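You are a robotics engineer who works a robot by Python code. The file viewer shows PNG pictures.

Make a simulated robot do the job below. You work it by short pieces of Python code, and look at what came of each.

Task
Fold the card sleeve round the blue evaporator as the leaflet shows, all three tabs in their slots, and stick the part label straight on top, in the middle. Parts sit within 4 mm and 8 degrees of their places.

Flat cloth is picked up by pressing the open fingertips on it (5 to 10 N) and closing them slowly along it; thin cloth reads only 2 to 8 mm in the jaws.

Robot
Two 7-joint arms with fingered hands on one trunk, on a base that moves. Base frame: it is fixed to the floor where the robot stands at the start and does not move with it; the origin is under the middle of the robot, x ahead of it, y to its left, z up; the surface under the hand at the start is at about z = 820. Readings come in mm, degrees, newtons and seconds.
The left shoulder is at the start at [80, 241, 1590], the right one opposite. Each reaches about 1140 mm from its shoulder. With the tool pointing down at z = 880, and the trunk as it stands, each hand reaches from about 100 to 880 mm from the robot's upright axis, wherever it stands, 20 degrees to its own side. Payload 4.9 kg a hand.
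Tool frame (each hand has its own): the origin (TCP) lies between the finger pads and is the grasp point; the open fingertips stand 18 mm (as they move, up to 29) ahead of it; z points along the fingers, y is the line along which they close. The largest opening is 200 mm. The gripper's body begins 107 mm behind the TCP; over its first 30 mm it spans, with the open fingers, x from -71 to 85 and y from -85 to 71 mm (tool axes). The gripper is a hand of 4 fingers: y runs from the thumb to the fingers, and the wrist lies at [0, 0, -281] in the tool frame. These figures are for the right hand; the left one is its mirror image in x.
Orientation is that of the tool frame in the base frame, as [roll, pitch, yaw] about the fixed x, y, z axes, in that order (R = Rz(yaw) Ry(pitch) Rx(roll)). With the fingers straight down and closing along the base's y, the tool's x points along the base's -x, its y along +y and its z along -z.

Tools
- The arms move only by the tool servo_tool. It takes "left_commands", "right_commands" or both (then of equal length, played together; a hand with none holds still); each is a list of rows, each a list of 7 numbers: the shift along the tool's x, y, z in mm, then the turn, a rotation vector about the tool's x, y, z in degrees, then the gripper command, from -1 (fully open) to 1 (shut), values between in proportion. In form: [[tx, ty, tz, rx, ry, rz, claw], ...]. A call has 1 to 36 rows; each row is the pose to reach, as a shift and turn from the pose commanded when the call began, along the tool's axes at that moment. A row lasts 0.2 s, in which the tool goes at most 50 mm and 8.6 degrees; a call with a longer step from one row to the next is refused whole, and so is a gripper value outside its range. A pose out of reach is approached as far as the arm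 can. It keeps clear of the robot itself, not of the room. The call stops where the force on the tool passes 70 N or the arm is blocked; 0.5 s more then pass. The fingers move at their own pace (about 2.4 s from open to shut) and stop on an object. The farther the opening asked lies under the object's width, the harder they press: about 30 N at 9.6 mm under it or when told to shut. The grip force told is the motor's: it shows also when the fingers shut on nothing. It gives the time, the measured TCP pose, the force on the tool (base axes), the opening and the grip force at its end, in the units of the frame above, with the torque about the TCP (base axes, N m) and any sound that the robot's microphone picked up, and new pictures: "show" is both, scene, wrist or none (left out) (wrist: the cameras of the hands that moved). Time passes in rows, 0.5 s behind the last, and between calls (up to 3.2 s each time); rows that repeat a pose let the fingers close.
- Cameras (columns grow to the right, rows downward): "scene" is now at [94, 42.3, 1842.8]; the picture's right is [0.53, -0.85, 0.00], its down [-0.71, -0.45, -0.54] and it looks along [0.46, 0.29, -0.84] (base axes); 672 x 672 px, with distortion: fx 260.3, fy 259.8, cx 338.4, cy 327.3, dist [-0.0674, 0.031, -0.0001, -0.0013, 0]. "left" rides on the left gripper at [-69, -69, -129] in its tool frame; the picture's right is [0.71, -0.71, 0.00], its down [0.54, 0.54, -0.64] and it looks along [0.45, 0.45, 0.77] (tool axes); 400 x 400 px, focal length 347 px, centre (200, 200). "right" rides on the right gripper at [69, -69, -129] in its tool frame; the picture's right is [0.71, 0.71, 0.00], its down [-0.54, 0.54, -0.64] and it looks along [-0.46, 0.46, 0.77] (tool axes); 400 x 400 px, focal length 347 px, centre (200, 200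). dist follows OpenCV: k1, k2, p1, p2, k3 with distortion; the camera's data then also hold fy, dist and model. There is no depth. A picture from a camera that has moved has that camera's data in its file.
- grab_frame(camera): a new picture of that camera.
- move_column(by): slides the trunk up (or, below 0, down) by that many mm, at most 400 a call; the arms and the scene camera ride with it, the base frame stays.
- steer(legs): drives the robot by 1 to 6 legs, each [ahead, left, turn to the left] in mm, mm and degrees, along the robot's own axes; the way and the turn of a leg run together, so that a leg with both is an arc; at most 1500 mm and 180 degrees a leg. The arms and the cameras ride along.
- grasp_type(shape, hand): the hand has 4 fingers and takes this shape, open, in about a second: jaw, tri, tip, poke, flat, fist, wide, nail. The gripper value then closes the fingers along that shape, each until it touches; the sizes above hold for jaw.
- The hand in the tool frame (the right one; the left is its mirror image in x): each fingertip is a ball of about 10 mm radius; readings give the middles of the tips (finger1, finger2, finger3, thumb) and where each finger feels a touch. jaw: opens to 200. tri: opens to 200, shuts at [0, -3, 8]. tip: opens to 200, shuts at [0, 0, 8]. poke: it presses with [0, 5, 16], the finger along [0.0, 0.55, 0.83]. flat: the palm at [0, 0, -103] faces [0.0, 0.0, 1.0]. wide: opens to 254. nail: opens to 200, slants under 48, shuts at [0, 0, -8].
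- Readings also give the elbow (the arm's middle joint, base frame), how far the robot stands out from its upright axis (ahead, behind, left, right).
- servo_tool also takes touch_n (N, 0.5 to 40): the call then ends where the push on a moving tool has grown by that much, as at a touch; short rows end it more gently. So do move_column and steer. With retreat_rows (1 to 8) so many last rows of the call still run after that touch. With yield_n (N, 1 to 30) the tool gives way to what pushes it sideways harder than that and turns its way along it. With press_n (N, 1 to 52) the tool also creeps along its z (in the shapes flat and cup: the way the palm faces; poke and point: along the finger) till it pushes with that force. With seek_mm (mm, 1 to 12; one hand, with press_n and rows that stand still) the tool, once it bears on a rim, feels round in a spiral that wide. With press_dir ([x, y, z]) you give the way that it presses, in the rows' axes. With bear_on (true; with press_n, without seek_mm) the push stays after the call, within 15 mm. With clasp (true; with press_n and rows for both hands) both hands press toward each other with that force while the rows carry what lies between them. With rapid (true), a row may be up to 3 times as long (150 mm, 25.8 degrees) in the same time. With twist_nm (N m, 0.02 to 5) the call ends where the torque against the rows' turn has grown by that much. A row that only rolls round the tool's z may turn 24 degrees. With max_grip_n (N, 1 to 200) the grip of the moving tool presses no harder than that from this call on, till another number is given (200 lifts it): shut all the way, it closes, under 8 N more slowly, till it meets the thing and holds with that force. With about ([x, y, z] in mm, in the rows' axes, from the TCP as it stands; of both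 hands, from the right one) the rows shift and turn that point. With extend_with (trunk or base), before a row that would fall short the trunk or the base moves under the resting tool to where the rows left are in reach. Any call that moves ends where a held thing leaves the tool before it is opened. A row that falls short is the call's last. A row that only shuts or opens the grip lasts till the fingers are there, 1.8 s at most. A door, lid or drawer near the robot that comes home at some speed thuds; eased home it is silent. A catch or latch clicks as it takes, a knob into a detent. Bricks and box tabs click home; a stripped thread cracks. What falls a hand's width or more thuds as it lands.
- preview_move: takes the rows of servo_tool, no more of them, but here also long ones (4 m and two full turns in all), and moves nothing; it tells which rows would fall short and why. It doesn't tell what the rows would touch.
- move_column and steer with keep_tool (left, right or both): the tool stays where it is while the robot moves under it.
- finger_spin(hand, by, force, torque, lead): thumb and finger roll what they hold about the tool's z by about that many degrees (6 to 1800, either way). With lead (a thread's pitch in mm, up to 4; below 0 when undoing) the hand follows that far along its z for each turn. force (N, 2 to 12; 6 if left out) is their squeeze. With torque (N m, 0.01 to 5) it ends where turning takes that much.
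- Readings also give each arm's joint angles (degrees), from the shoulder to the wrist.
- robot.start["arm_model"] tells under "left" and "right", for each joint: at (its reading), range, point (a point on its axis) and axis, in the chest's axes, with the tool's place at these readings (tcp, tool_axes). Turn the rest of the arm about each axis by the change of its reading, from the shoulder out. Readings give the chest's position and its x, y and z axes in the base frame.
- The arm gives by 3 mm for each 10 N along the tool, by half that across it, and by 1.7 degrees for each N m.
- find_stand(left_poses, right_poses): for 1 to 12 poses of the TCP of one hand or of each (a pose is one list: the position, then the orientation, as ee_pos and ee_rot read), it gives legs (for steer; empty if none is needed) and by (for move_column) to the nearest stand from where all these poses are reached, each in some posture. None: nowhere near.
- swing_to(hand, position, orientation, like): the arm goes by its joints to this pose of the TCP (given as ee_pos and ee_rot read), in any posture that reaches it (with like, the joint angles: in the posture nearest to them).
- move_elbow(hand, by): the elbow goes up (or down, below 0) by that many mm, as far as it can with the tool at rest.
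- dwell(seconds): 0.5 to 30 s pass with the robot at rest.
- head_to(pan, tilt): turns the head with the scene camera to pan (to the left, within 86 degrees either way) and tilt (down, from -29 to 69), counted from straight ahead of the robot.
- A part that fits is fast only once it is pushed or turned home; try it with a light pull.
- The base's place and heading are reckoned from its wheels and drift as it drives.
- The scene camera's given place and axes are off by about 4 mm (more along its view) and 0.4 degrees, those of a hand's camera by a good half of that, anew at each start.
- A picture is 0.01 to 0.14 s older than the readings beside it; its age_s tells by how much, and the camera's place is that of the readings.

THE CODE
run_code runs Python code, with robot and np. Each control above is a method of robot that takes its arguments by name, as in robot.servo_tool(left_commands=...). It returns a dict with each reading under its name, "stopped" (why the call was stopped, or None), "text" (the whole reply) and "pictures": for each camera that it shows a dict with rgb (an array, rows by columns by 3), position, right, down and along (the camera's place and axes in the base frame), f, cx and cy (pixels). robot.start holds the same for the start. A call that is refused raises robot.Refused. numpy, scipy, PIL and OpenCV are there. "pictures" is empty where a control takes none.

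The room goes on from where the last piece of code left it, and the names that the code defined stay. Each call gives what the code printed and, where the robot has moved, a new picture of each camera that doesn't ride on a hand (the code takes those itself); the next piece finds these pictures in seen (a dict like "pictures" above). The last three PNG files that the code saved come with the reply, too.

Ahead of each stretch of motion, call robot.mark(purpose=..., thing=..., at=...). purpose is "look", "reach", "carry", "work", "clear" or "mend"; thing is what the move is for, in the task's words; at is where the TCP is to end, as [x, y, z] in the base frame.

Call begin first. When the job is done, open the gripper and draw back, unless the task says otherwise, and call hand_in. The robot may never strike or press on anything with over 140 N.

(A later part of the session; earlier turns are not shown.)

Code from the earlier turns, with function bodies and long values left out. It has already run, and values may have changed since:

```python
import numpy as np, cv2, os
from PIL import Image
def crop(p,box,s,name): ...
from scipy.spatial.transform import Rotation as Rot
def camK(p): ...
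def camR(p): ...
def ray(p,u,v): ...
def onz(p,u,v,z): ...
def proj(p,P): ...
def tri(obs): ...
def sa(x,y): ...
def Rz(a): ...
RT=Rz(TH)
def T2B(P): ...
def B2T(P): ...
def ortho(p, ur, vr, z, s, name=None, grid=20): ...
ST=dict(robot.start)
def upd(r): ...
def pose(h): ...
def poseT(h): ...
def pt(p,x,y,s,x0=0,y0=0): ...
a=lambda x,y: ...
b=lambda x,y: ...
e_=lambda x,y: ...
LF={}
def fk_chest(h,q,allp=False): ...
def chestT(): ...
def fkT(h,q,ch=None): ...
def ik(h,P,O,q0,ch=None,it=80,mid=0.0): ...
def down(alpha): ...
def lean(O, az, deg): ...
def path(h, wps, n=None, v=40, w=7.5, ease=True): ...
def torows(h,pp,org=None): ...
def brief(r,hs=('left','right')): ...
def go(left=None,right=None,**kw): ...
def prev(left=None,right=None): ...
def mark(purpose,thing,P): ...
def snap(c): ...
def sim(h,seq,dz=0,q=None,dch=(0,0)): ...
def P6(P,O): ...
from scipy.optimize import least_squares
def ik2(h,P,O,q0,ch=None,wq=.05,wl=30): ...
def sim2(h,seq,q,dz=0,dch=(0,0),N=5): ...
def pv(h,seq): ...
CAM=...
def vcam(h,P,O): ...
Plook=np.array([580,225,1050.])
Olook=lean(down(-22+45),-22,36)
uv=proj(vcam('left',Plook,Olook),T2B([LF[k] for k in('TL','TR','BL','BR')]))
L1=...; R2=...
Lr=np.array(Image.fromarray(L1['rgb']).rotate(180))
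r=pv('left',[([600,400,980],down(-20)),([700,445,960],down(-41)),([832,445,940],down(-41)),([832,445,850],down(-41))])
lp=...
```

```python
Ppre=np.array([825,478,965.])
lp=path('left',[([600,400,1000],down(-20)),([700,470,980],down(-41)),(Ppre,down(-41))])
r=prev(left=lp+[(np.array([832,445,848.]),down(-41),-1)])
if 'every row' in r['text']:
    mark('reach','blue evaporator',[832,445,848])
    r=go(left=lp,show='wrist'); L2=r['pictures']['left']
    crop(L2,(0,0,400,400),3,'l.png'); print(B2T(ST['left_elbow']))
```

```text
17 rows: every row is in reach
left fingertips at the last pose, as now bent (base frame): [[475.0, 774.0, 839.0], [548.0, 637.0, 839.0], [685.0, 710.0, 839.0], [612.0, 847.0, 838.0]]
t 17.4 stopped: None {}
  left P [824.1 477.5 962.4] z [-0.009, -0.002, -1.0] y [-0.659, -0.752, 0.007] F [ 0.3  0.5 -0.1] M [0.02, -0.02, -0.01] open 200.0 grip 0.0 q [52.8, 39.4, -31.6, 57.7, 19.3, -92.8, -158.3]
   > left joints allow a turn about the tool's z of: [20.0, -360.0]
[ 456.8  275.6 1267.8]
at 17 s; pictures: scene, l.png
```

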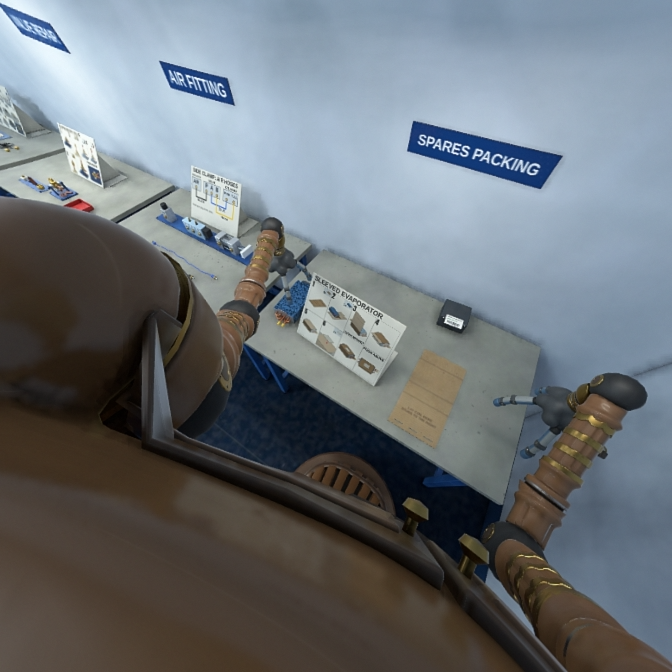

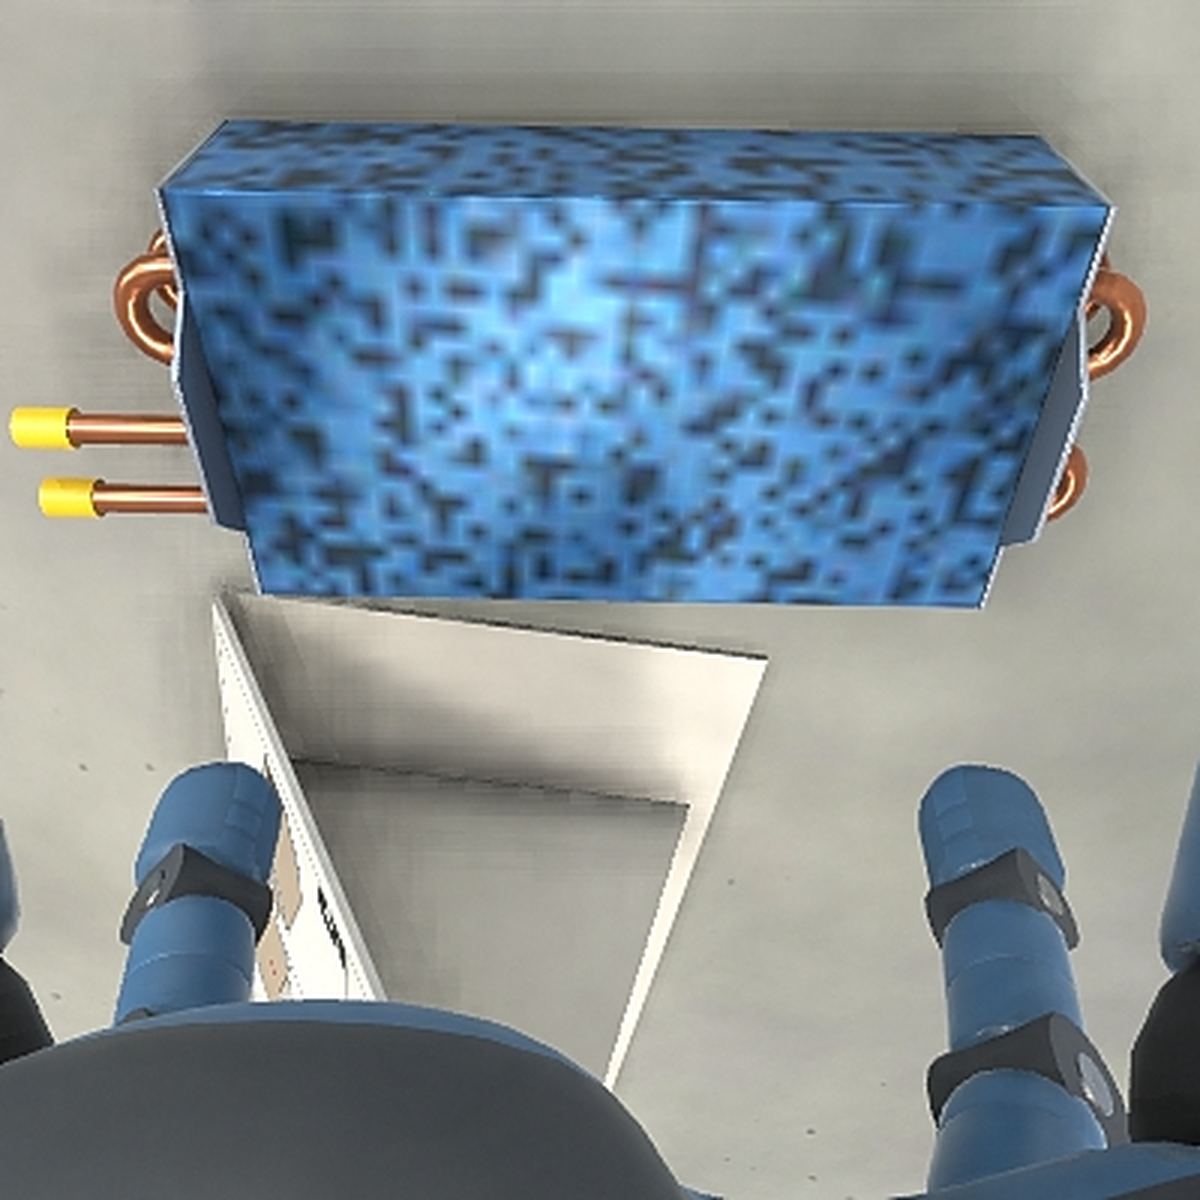

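```python
obs=np.array([(228,121),(1035,136),(163,189),(1109,207),(262,594),(980,607)])/3-.5
def boxpts(x,z0=820):
    u,v,a,Ln,W,H=x
    loc=np.array([[-Ln/2,W/2,0],[Ln/2,W/2,0],[-Ln/2,W/2,H],[Ln/2,W/2,H],[-Ln/2,-W/2,H],[Ln/2,-W/2,H]])
    return loc@Rz(np.radians(a)).T+[u,v,z0]
for z0 in(818,820,822):
    s=least_squares(lambda x:(proj(L2,T2B(boxpts(x,z0)))-obs).ravel(),[832,445,4,200,110,50]); print(z0,s.x,s.fun)
print('stand corner',B2T(onz(L2,768/3,659/3,822)),B2T(onz(L2,216/3,594/3,824)))
print(L2['position'],L2['right'].round(3).tolist(),L2['down'].round(3).tolist(),L2['along'].round(3).tolist(),L2['f'],L2['cx'],L2['cy'])
p,o=pose('left'); print(o.T@(L2['position']-p),(o.T@camR(L2)).round(4).tolist())
print('card right edge',[B2T(onz(R2,x/2-.5,y/2-.5,822)) for x,y in[(426,512),(484,474),(641,368),(729,310),(592,621)]])
crop(R2,(200,120,400,320),6,'r.png')
```

```text
818 [830.3 444.3   2.9 199.9 110.5  50. ] [ 0.2 -0.1  0.2  0.1 -0.4  0.1  0.1  0.   0.3  0.  -0.3 -0.2]
820 [830.2 445.3   2.9 198.5 109.7  49.6] [ 0.2 -0.1  0.2  0.1 -0.4  0.1  0.1  0.   0.3  0.  -0.3 -0.2]
822 [830.1 446.2   2.9 197.  108.9  49.2] [ 0.2 -0.1  0.2  0.1 -0.4  0.1  0.1  0.   0.3  0.  -0.3 -0.2]
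stand corner [890.7 327.1 822. ] [701.6 344.8 824. ]
[ 513.8  856.5 1091.2] [0.885, 0.465, -0.008] [0.361, -0.677, 0.642] [0.294, -0.571, -0.767] 347.4 200.0 200.0
[ -70.4  -67.6 -128.9] [[0.707, 0.5423, 0.454], [-0.7073, 0.5432, 0.4525], [-0.0011, -0.6411, 0.7676]]
card right edge [array([ 937.3, -375.3,  822. ]), array([ 885.1, -375.2,  822. ]), array([ 765.4, -377. ,  822. ]), array([ 710.7, -377. ,  822. ]), array([ 935.1, -184.4,  822. ])]
at 17 s; pictures: r.png
```

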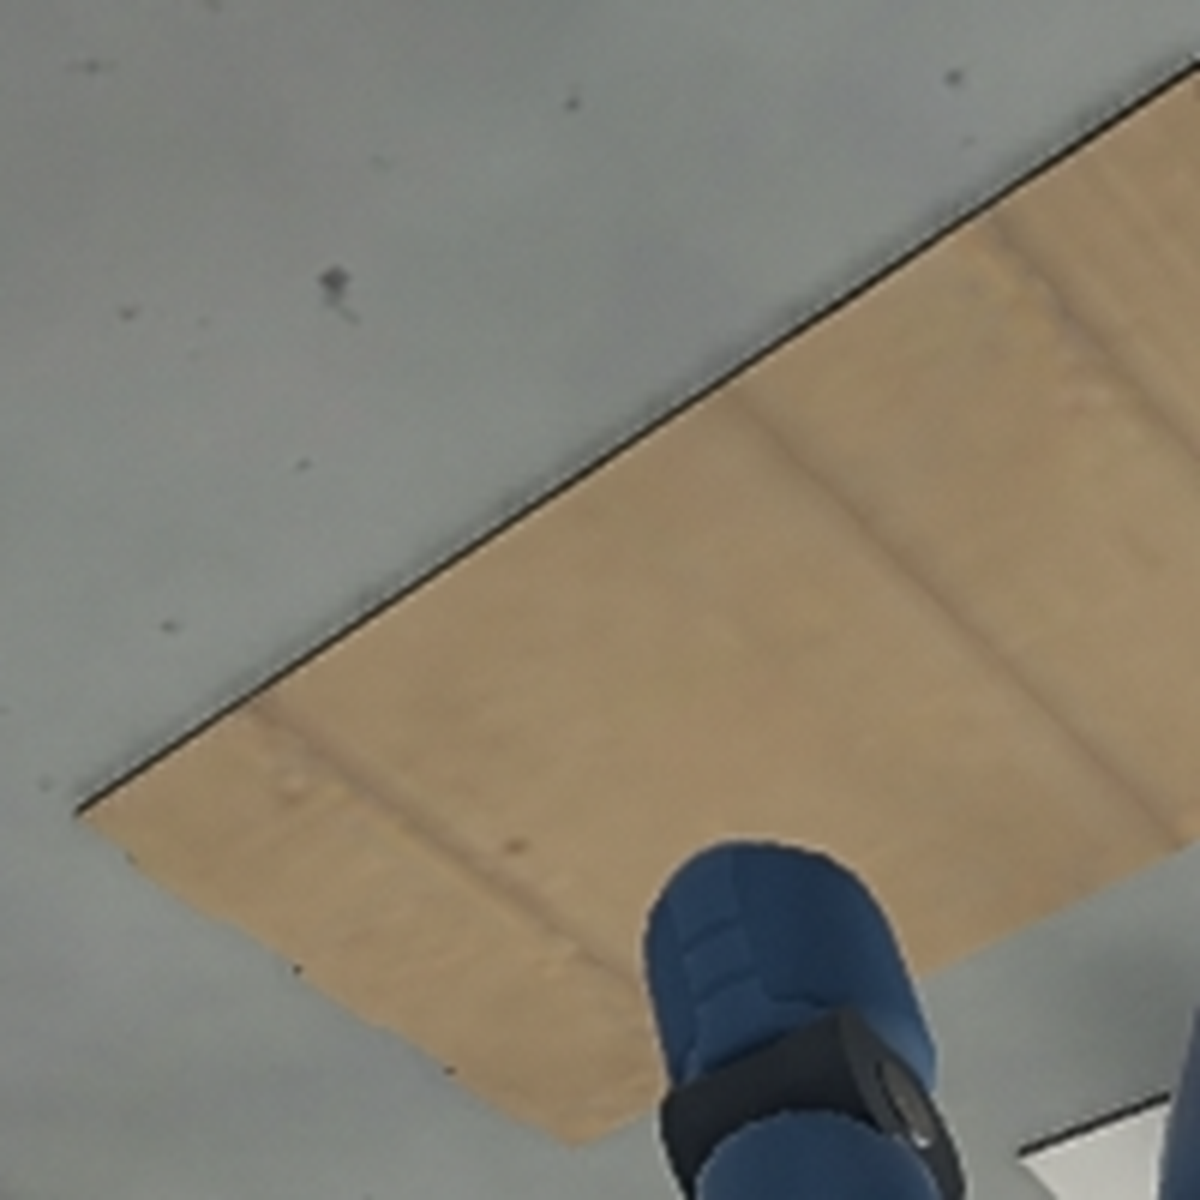

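```python
def intool(h,p_):
    p,o=pose(h); q=dict(p_); q['position']=o.T@(np.array(p_['position'])-p)
    for k in('right','down','along'): q[k]=o.T@np.array(p_[k])
    return q
def onplane(p,u,v,P0,n):
    r=ray(p,u,v); o=np.array(p['position'],float); n=np.array(n,float); return o+r*((np.array(P0)-o)@n)/(r@n)
Lt=intool('left',L2)
print(proj(Lt,ST['left_fingertips'])*3)
for x,y in[(980,766),(985,825),(1005,900),(1025,1095),(1035,1190)]: print(onplane(Lt,x/3,y/3,[0,0,0],[0,1,0]))
print('pins',[onplane(Lt,x/3,y/3,[0,-11,0],[0,1,0]) for x,y in[(1050,895),(1095,1088)]])
crop(L2,(280,240,400,400),7,'l.png')
crop(seen['scene'],(485,370,625,470),9,'a.png')
```

```text
[[ -71.1  -36.1]
 [ 236.9  825. ]
 [ 978.5  823.4]
 [1309.4  -46.7]]
[121.4   0.   30.9]
[111.9   0.    8.8]
[108.6   0.  -11.1]
[ 89.7   0.  -54.8]
[ 83.1   0.  -70.1]
pins [array([101.2, -11. , -18.8]), array([ 88.8, -11. , -57.7])]
at 17 s; pictures: l.png, a.png
```

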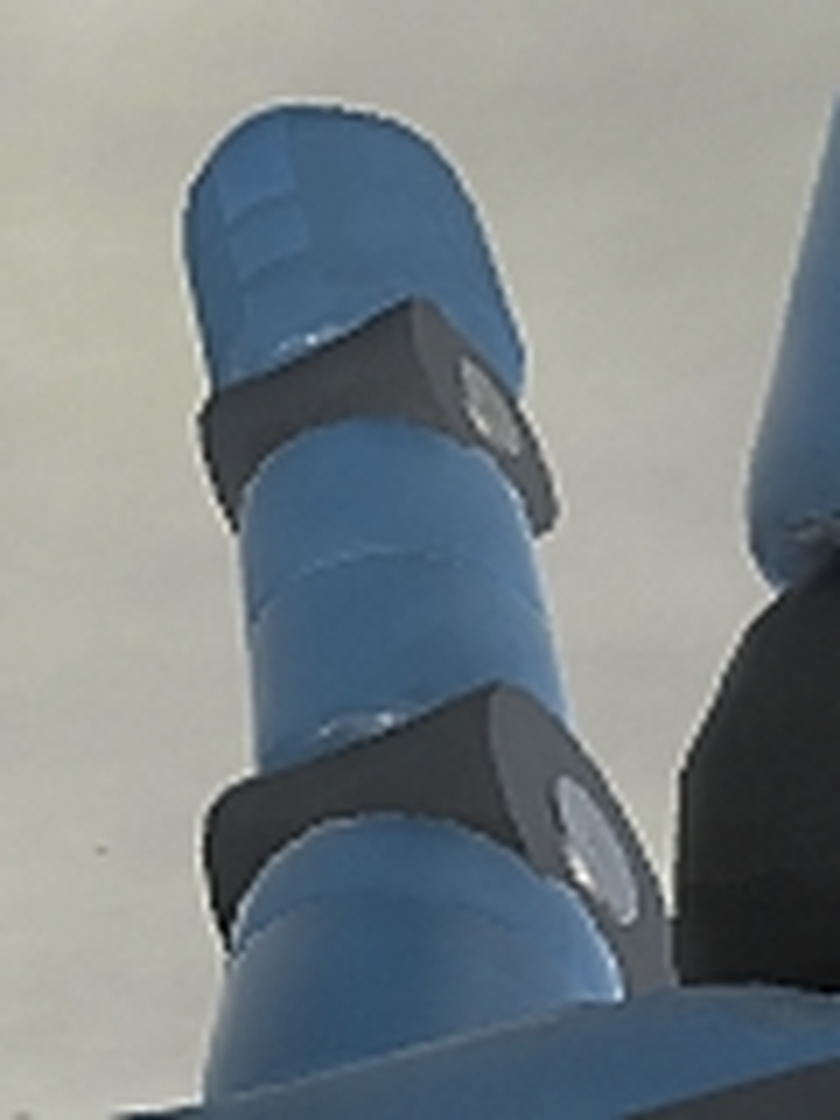

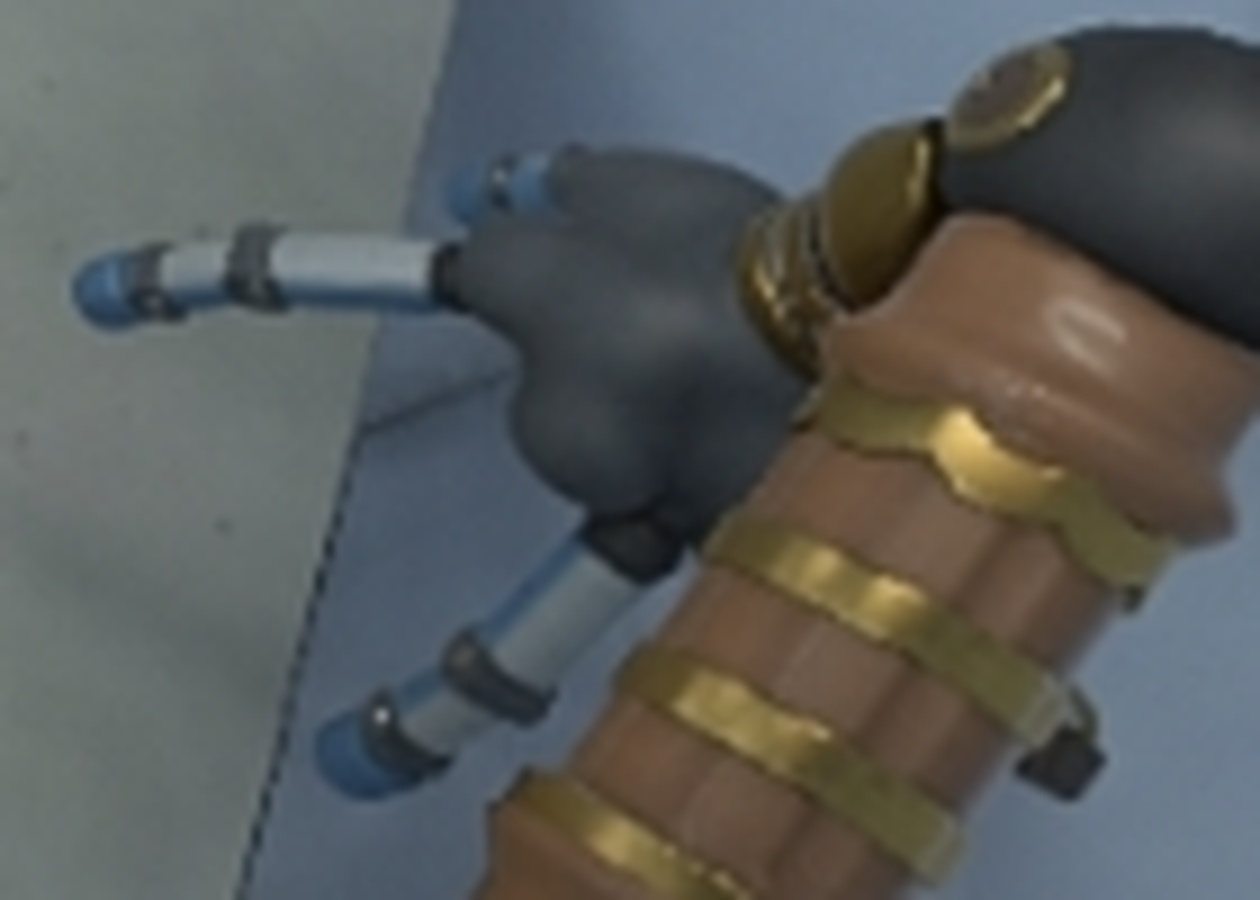

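```python
Pg=np.array([830.3,444.7,860.]); Og=down(-42.1)
lp=path('left',[([830.3,445.5,912],Og),(Pg,Og)],v=22)
r=prev(left=lp)
if 'every row' in r['text']:
    lp=lp+[(Pg,Og,-1),(Pg,Og,0.0),(Pg,Og,0.0)]
    r=go(left=lp,show='wrist',max_grip_n=18); L3=r['pictures']['left']
    print(r['text']); crop(L3,(0,0,400,400),3,'l.png')
```

```text
8 rows: every row is in reach
left fingertips at the last pose, as now bent (base frame): [[476.0, 777.0, 853.0], [546.0, 638.0, 853.0], [685.0, 709.0, 854.0], [614.0, 847.0, 854.0]]
t 22.0 stopped: None {}
  left P [831.2 443.7 860.2] z [-0.001, 0.001, -1.0] y [-0.665, -0.747, 0.0] F [-1.1  0.2 -0.7] M [-0.04, -0.01, -0.03] open 152.7 grip 17.8 q [47.5, 38.9, -31.7, 43.7, 19.7, -78.6, -158.0]
   > left_touch: [[-77.8, -1.4, 9.7], [-0.2, 78.2, 8.7], [80.8, -1.4, 9.8], [4.9, -83.3, 2.7]]
   > left joints allow a turn about the tool's z of: [20.0, -350.0]
time_s: 22.0
left_ee_pos: [580.2, 742.4, 860.2]
left_ee_rot: [180.0, 0.1, -17.8]
left_wrist_force: [-1.1, -0.3, -0.7]
left_mean force: [-0.54, -0.19, 0.02]
left_moment: [-0.03, -0.02, -0.03]
left_opening: 152.7
left_grasp_force: 17.8
left_shape: jaw
left_fingertips: [[-82.6, -5.0, 9.3], [4.5, 84.3, 9.3], [85.9, 3.8, 9.7], [0.4, -88.2, 9.0]]
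left_touch: [[-77.8, -1.4, 9.7], [-0.2, 78.2, 8.7], [80.8, -1.4, 9.8], [4.9, -83.3, 2.7]]
left_joint angles: [47.5, 38.9, -31.7, 43.7, 19.7, -78.6, -158.0]
left_elbow: [333.3, 424.4, 1262.2]
right_ee_pos: [927.6, -214.9, 1009.8]
right_ee_rot: [180.0, -0.3, -156.3]
right_wrist_force: [-0.4, 0.4, 0.2]
right_mean force: [0.06, 0.08, -0.03]
right_moment: [-0.02, -0.02, 0.0]
right_opening: 199.7
right_grasp_force: 0.1
right_shape: jaw
right_fingertips: [[109.0, -0.1, 8.8], [0.2, 109.3, 7.6], [-109.0, 0.3, 7.6], [-0.7, -109.6, 8.0]]
right_joint angles: [43.1, 12.0, -31.9, 104.2, 7.0, -114.3, -98.0]
right_elbow: [544.6, -320.9, 1156.0]
left joints allow a turn about the tool's z of: [20.0, -350.0]
trunk travel left (down, up): [-608.0, 232.0]
robot x, y, heading: [242.5, -110.8, 24.4]
stands out: [749.0, 300.0, 768.0, 497.0]
chest position: [248.6, -108.2, 1588.6]
chest axes: [[0.9102, 0.4141, -0.0041], [-0.4141, 0.9102, -0.0012], [0.0032, 0.0028, 1.0]]
head pan, tilt: [32.3, 56.8]
at 22 s; pictures: scene, l.png
```

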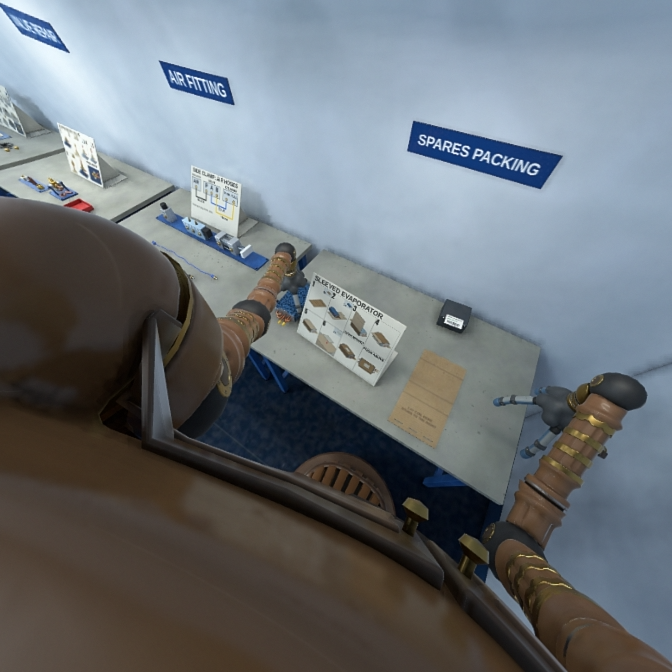

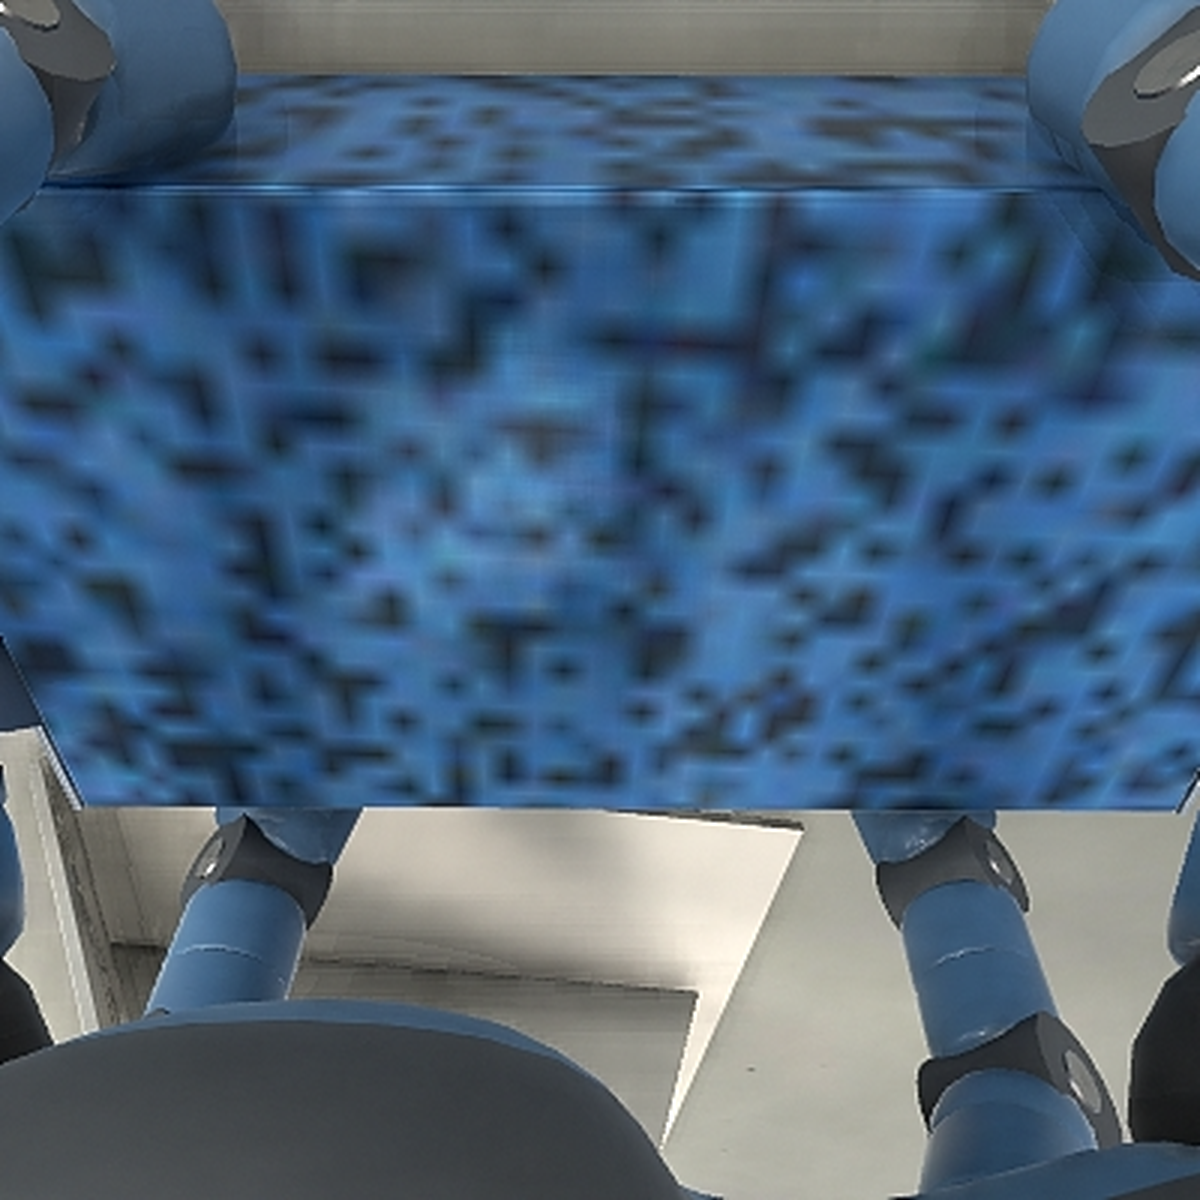

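```python
wps=[([831,445,895],down(-42),0),([720,448,915],down(-36),0),([610,400,920],down(-5),0),([565,250,920],down(38),0),([565,-20,920],down(45),0),([585,-190,915],down(45),0),([640,-280,900],down(45),0)]
lp=path('left',wps,v=40)
r=prev(left=lp[:35]+[(np.array([650,-280,862.]),down(45),0)]); print(len(lp))
if 'every row' in r['text'] and len(lp)<=36:
    mark('carry','blue evaporator',[650,-280,863])
    r=go(left=lp,show='wrist'); L4=r['pictures']['left']
    print(ST['left_fingertips']); crop(L4,(0,0,400,400),3,'l.png')
    R3=snap('right'); crop(R3,(0,0,400,400),2,'r.png')
```

```text
31 rows: every row is in reach
left fingertips at the last pose, as now bent (base frame): [[670.0, -68.0, 853.0], [785.0, -19.0, 854.0], [739.0, 86.0, 854.0], [623.0, 39.0, 853.0]]
30
t 29.3 stopped: None {}
  left P [ 639.  -280.3  900.2] z [0.002, -0.002, -1.0] y [0.705, -0.71, 0.003] F [ 0.7 -0.9 -4.5] M [-0.03, 0.0, 0.02] open 152.7 grip 18.0 q [80.2, -51.7, -68.9, 95.4, -48.4, -76.9, -53.7]
   > left_touch: [[-79.0, -0.1, 9.7], [0.0, 79.6, 8.8], [81.0, -1.4, 8.9], [5.6, -83.4, 4.0]]
   > left joints allow a turn about the tool's z of: [150.0, -50.0]
[[-82.6, -5.0, 9.3], [4.5, 84.3, 9.3], [85.9, 3.8, 9.7], [0.4, -88.2, 9.0]]
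at 29 s; pictures: scene, l.png, r.png
```

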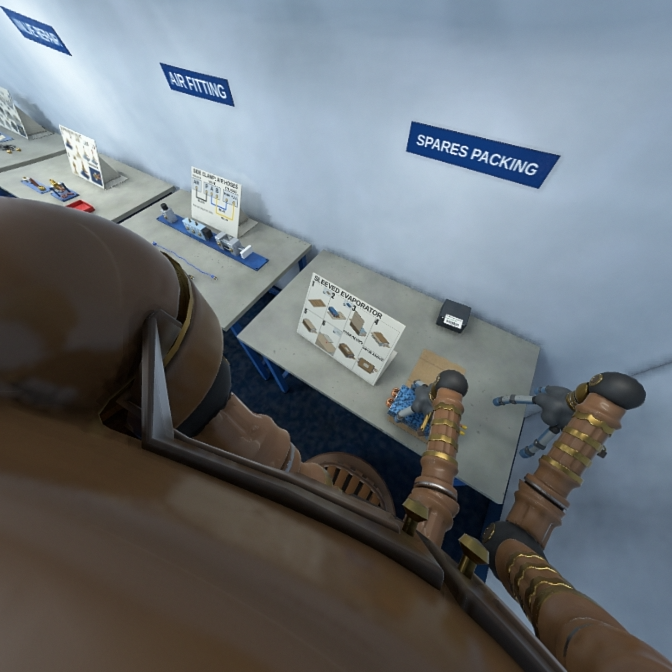

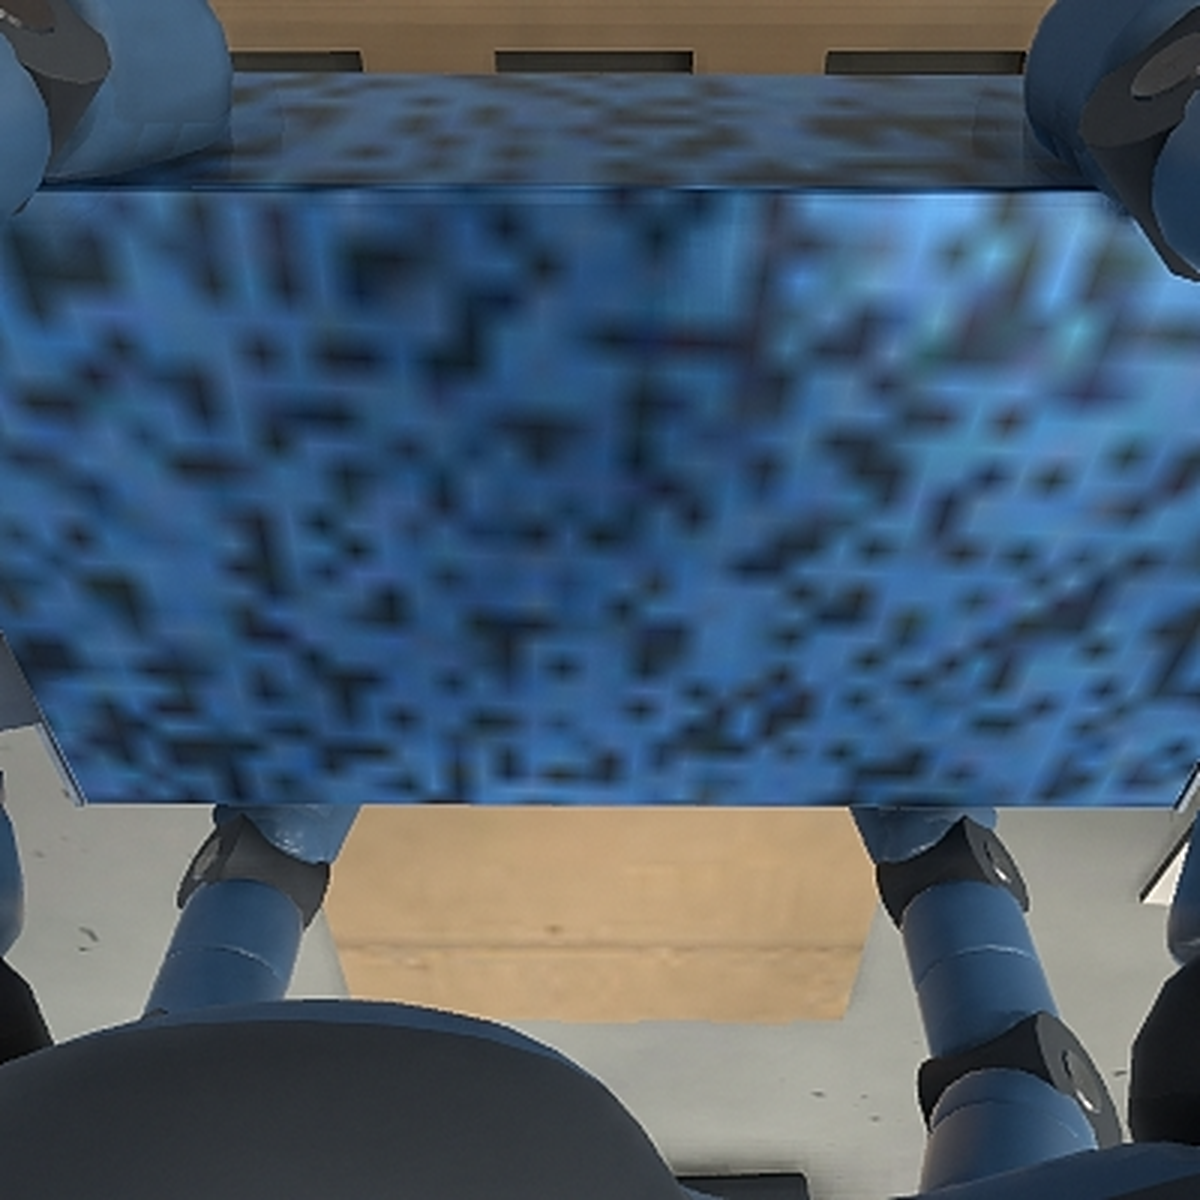

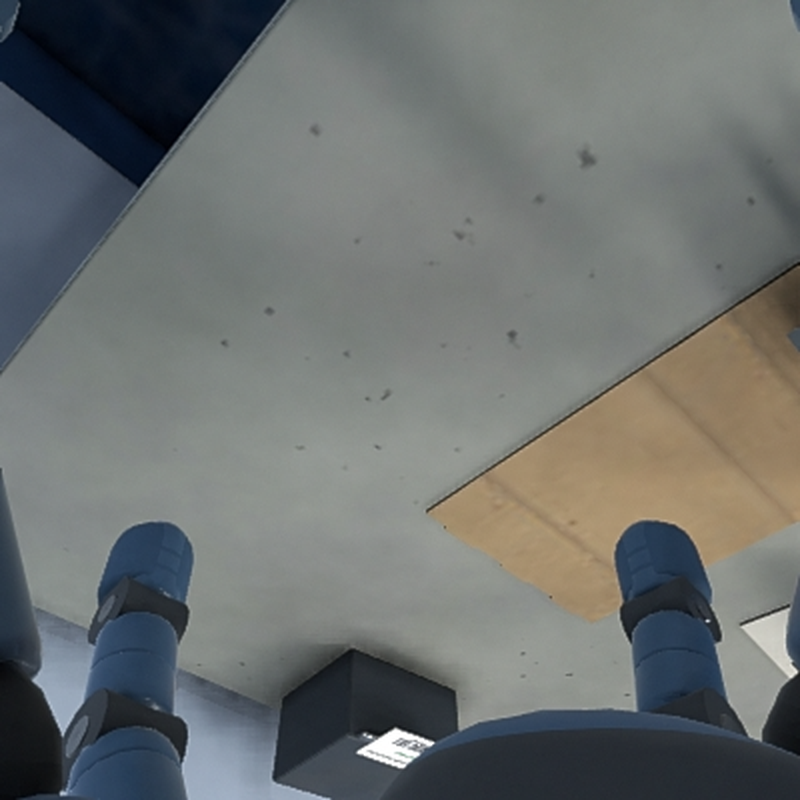

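```python
def cT(p):
    q=dict(p); q['position']=B2T(p['position'])
    for k in('right','down','along'): q[k]=B2T(p[k])
    return q
def edge_y(p,x,y,w=4,hw=3):
    g=p['rgb'].astype(float); col=g[int(y)-w:int(y)+w+2,int(x)-hw:int(x)+hw+1].mean(1); d=np.linalg.norm(np.diff(col,axis=0),axis=1); i=np.argmax(d); lo,hi=max(i-1,0),min(i+2,len(d))
    return int(y)-w+.5+(d[lo:hi]*np.arange(lo,hi)).sum()/d[lo:hi].sum()
def edge_x(p,x,y,w=4,hw=1):
    q={'rgb':p['rgb'].transpose(1,0,2)}; return edge_y(q,y,x,w,hw)
C4=cT(L4)
sl=[(x,edge_y(L4,x,16,3)) for x in(95,110,175,198,220,290,330)]; print(np.array(sl).round(2).tolist())
sx=[edge_x(L4,x,19) for x in(120,165,230,275)]; print(sx)
be=[(x,edge_y(L4,x,24,2)) for x in(130,150,245,262)]; print(np.array(be).round(2).tolist())
for z in(820,821,822,823):
    print(z,'slot near edge u',[round(onz(C4,x,y,z)[0],1) for x,y in sl],'ends v',[round(onz(C4,x,19,z)[1],1) for x in sx])
    print('   crease3',onz(C4,400/3,944/3,z),onz(C4,820/3,947/3,z),'corner',onz(C4,843/3,1018/3,z),'sides',onz(C4,338/3,950/3,z),onz(C4,864/3,950/3,z))
def linedist(p,A,B,uv):
    a,b=proj(p,[A,B]); d=(b-a)/np.linalg.norm(b-a); return (np.array(uv)-a)@np.array([-d[1],d[0]])
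def fitev(C,be,te,corn,x0):
    def f(x):
        Rr=Rot.from_euler('xyz',x[3:6],degrees=True).as_matrix(); W=lambda q:Rr@np.array(q)+x[:3]
        r=[linedist(C,W([-55,-60,0]),W([-55,60,0]),q) for q in be]+[linedist(C,W([-55,-60,50]),W([-55,60,50]),q) for q in te]
        r+=list((proj(C,[W([55,-100,50]),W([55,100,50])])-corn).ravel()); r+=[x[3]*2,x[4]*.5]
        return r
    s=least_squares(f,x0); return s.x,s.fun
te=[(x,edge_y(L4,x,62,2)) for x in(70,130,280,340)]; print(np.array(te).round(2).tolist())
x,fu=fitev(C4,be,te,np.array([(84,804),(1175,807)])/3-.5,[640,-280,860,0,0,0]); print(x.round(2).tolist(),fu)
crop(L4,(0,230,60,290),10,'a.png'); crop(L4,(340,230,400,290),10,'b.png'); crop(L4,(60,0,360,80),5,'c.png')
```

```text
[[95.0, 16.51], [110.0, 16.36], [175.0, 16.42], [198.0, 16.39], [220.0, 16.43], [290.0, 16.43], [330.0, 16.58]]
[np.float64(119.76418748947742), np.float64(164.60005740643567), np.float64(230.52967571559049), np.float64(274.6835514359685)]
[[130.0, 23.72], [150.0, 24.56], [245.0, 24.4], [262.0, 24.46]]
820 slot near edge u [np.float64(585.0), np.float64(584.9), np.float64(585.0), np.float64(585.0), np.float64(585.1), np.float64(585.2), np.float64(585.3)] ends v [np.float64(-324.0), np.float64(-299.4), np.float64(-263.2), np.float64(-239.0)]
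   crease3 [ 880.8 -353.8  820. ] [ 882.7 -200.2  820. ] corner [ 934.1 -184.2  820. ] sides [ 884.8 -377.2  820. ] [ 884.7 -183.8  820. ]
821 slot near edge u [np.float64(584.8), np.float64(584.7), np.float64(584.8), np.float64(584.8), np.float64(584.9), np.float64(585.0), np.float64(585.1)] ends v [np.float64(-323.8), np.float64(-299.3), np.float64(-263.3), np.float64(-239.2)]
   crease3 [ 879.1 -353.5  821. ] [ 881.  -200.6  821. ] corner [ 932.2 -184.7  821. ] sides [ 883.1 -376.7  821. ] [ 883.  -184.3  821. ]
822 slot near edge u [np.float64(584.5), np.float64(584.5), np.float64(584.6), np.float64(584.6), np.float64(584.6), np.float64(584.7), np.float64(584.8)] ends v [np.float64(-323.6), np.float64(-299.2), np.float64(-263.4), np.float64(-239.4)]
   crease3 [ 877.5 -353.1  822. ] [ 879.4 -201.   822. ] corner [ 930.3 -185.1  822. ] sides [ 881.5 -376.3  822. ] [ 881.4 -184.7  822. ]
823 slot near edge u [np.float64(584.3), np.float64(584.3), np.float64(584.4), np.float64(584.4), np.float64(584.4), np.float64(584.5), np.float64(584.6)] ends v [np.float64(-323.4), np.float64(-299.1), np.float64(-263.5), np.float64(-239.6)]
   crease3 [ 875.9 -352.8  823. ] [ 877.8 -201.4  823. ] corner [ 928.5 -185.6  823. ] sides [ 879.8 -375.8  823. ] [ 879.7 -185.2  823. ]
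[[70.0, 63.14], [130.0, 62.47], [280.0, 64.34], [340.0, 63.87]]
[634.87, -274.48, 858.53, -0.09, 0.4, -0.41] [-0.4  0.3 -0.3 -0.3  0.2 -0.7  0.5 -0.3 -0.7 -0.7  0.7 -0.5 -0.2  0.2]
at 29 s; pictures: a.png, b.png, c.png
```

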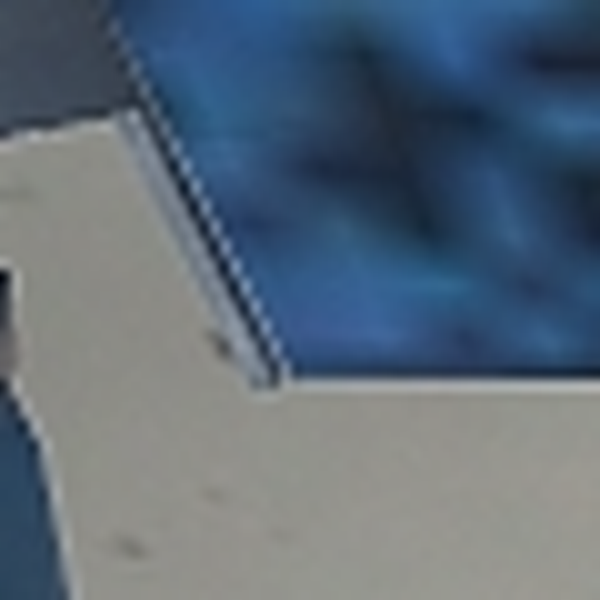

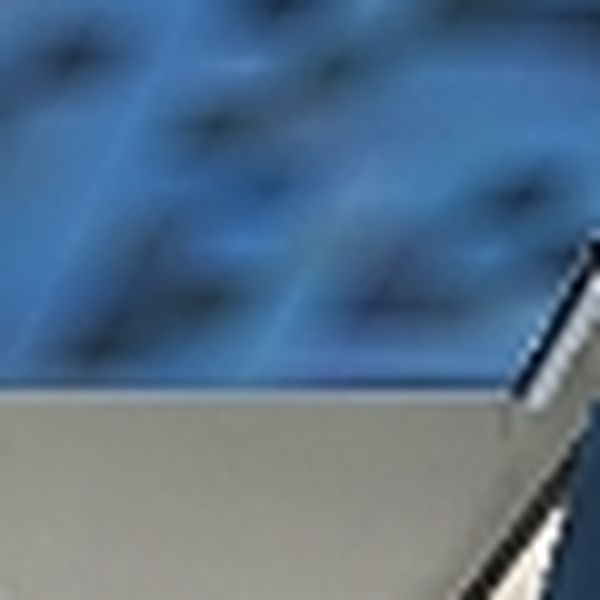

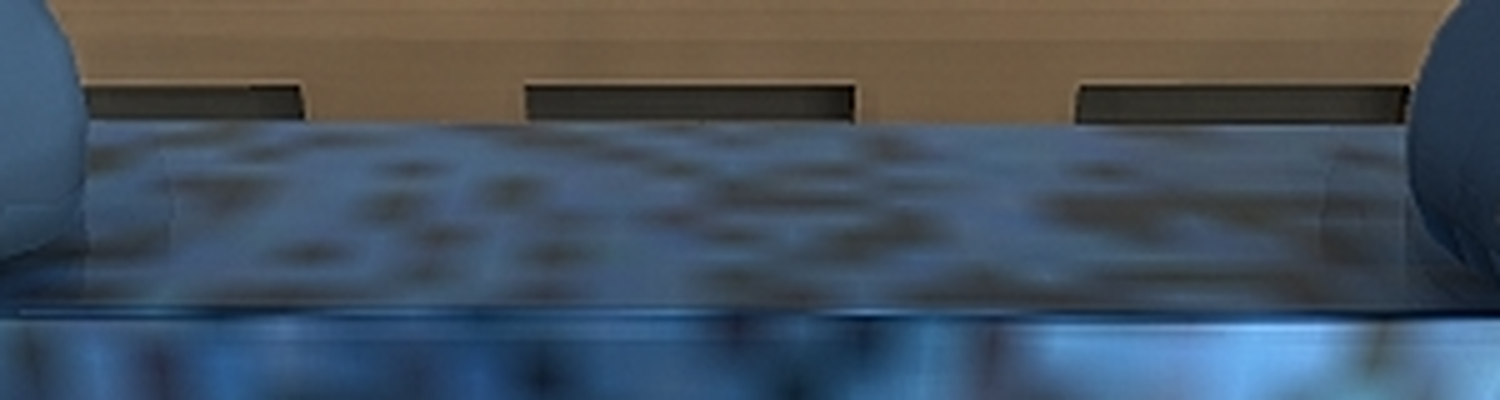

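```python
p,o=poseT('left'); Pp=p+[12.1,-6.8,0]; Op=Rz(np.radians(.3))@o
lp=path('left',[([Pp[0],Pp[1],882],Op,0),([Pp[0],Pp[1],866],Op,0)],v=14)
r=go(left=lp,show='wrist'); L5=r['pictures']['left']; C5=cT(L5)
crop(L5,(0,0,400,400),3,'l.png'); crop(L5,(60,0,360,80),5,'c.png')
```

```text
t 30.8 stopped: None {}
  left P [ 650.9 -286.8  865.8] z [0.001, -0.004, -1.0] y [0.705, -0.71, 0.003] F [-0.2  0.1 -4.5] M [-0.03, -0.02, 0.01] open 153.0 grip 17.7 q [83.1, -49.6, -69.8, 88.8, -47.8, -73.7, -51.4]
   > left_touch: [[-78.4, -0.1, 8.7], [0.1, 79.9, 9.0], [81.1, -0.9, 9.1], [5.0, -82.8, 3.4]]
   > left joints allow a turn about the tool's z of: [150.0, -70.0]
at 31 s; pictures: scene, l.png, c.png
```

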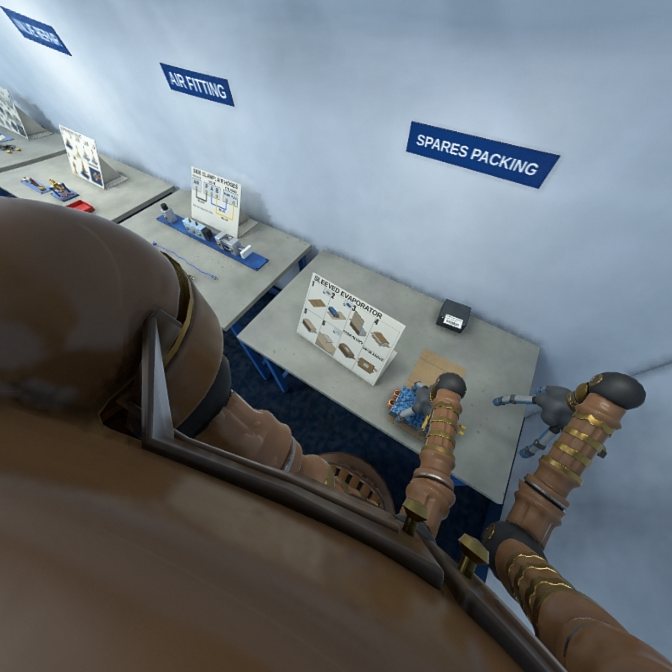

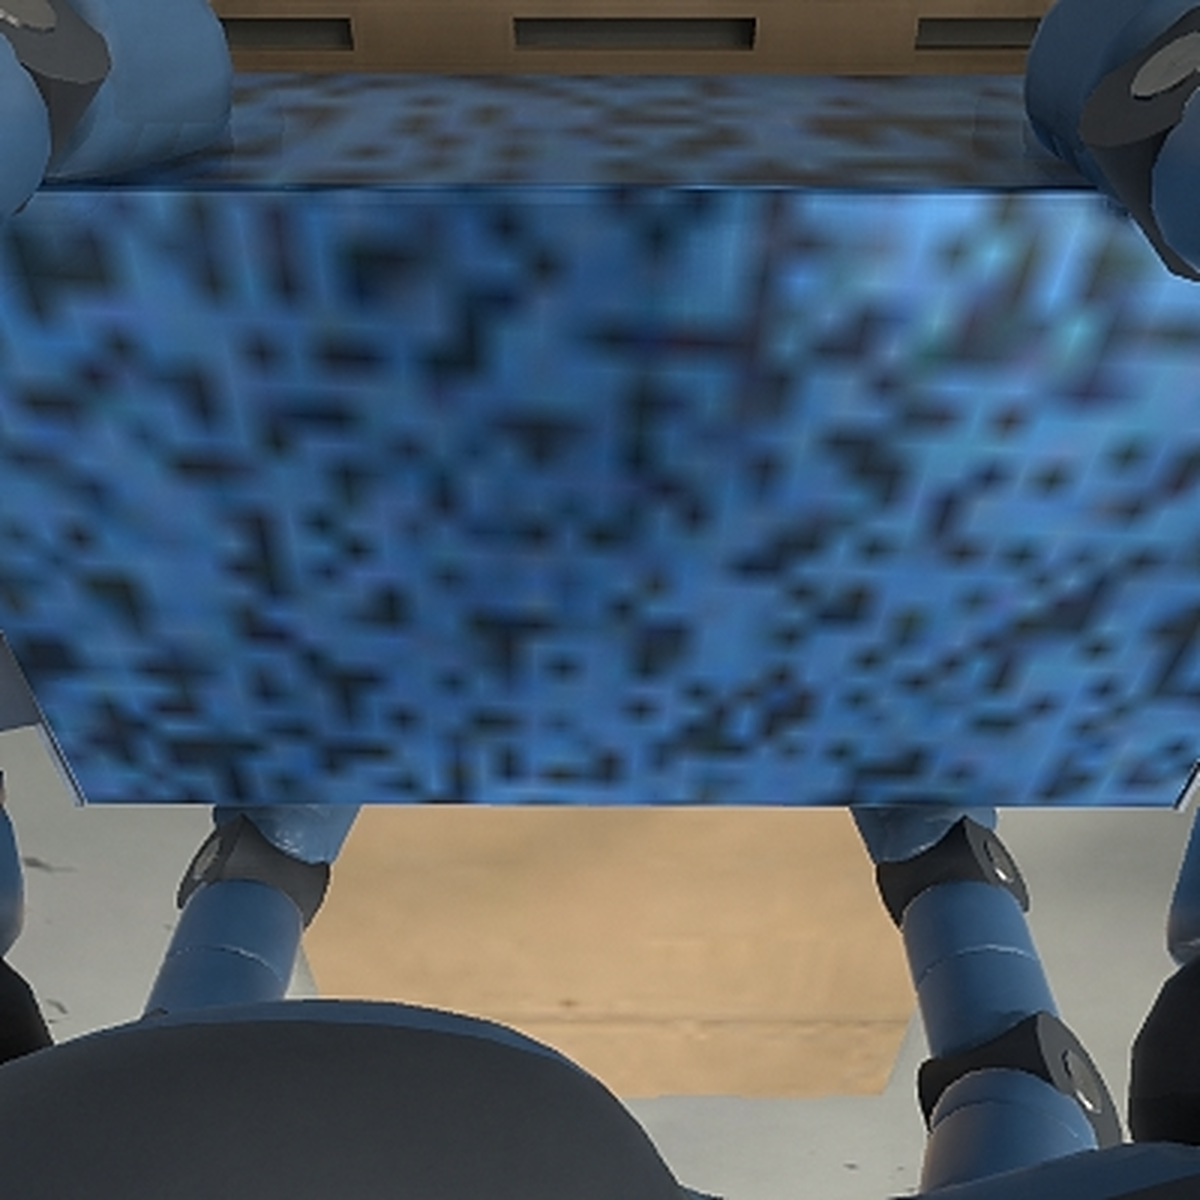

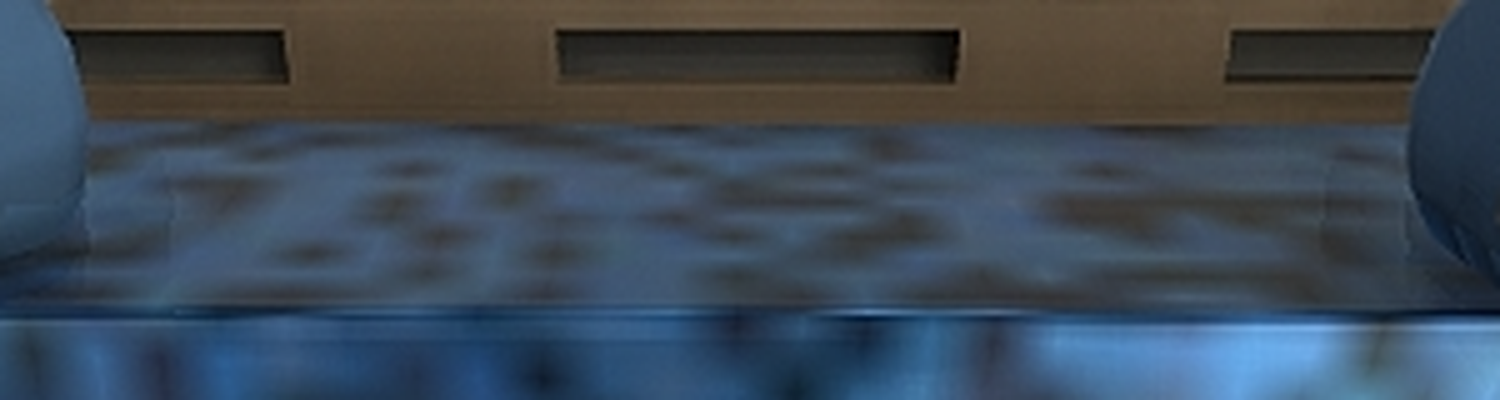

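```python
sn=[(x,edge_y(L5,x,5,3)) for x in(85,105,180,210,240,315,335)]; sf=[(x,edge_y(L5,x,16,2)) for x in(85,105,180,210,240,315,335)]
sx=[edge_x(L5,x,11) for x in(117,171,251,305)]
for z in(821,822,823):
    print(z,np.array([onz(C5,x,y,z)[0] for x,y in sn]),np.array([onz(C5,x,y,z)[0] for x,y in sf]),np.array([onz(C5,x,11,z)[1] for x in sx]))
be=[(x,edge_y(L5,x,24,2)) for x in(100,130,150,200,245,262,300)]; print(np.array(be).round(2).tolist())
te=[(70,61.2),(130,61.5),(280,62.3),(340,62.6)]
x,fu=fitev(C5,be,te,np.array([(28.2,267.4),(391.3,268.8)]),[647,-280,825,0,0,0]); print(x.round(2).tolist(),fu)
print('crease3',onz(C5,560/3,1019/3,821),onz(C5,880/3,1022/3,821),'corner',onz(C5,881/3,1093/3,821))
```

```text
821 [585.5 585.5 585.5 585.5 585.6 585.6 585.6] [589.9 589.9 590.  590.  590.  589.3 589.3] [-323.4 -298.9 -263.1 -238.9]
822 [585.3 585.3 585.3 585.4 585.4 585.4 585.4] [589.7 589.7 589.7 589.8 589.7 589.1 589.1] [-323.2 -298.8 -263.2 -239.1]
823 [585.1 585.1 585.2 585.2 585.2 585.2 585.2] [589.5 589.5 589.5 589.6 589.5 588.9 588.9] [-323.  -298.8 -263.3 -239.4]
[[100.0, 23.45], [130.0, 24.37], [150.0, 26.02], [200.0, 24.59], [245.0, 24.39], [262.0, 24.48], [300.0, 24.52]]
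[647.99, -280.51, 822.51, 0.0, -0.01, -0.23] [-0.8 -0.   1.5 -0.1 -0.5 -0.4 -0.5 -0.3 -0.2  0.   0.1 -1.1 -0.9  1.1 -0.9  0.  -0. ]
crease3 [ 877.9 -299.5  821. ] [ 879.5 -194.2  821. ] corner [ 930.1 -185.2  821. ]
at 31 s; pictures: none, as the robot has not moved
```

```python
p,o=poseT('left')
lp=[(p+[0,-.4,-d],o,0) for d in(1.5,3,4,5,6,7,8)]
r=go(left=lp,show='wrist',touch_n=7); L6=r['pictures']['left']; C6=cT(L6)
crop(L6,(60,0,360,80),5,'c.png')
```

```text
t 32.3 stopped: stopped in row 5 (left hand): the force on the tool changed by as much as was asked; the commanded pose now lies on the row's line, as far along as the tool got {}
  left P [ 650.6 -287.6  864.7] z [0.002, -0.0, -1.0] y [0.705, -0.71, 0.002] F [-0.3 -0.9 -4. ] M [0.02, 0.0, -0.03] open 152.4 grip 18.2 q [83.0, -49.5, -69.8, 88.6, -47.8, -73.5, -51.2]
   > left_touch: [[-78.4, -0.1, 9.3], [0.6, 79.7, 9.1], [80.3, -0.7, 9.2], [5.1, -82.7, 3.6]]
   > left joints allow a turn about the tool's z of: [150.0, -70.0]
   > stopped in row 5 (left hand): the force on the tool changed by as much as was asked; the commanded pose now lies on the row's line, as far along as the tool got
at 32 s; pictures: scene, c.png
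```

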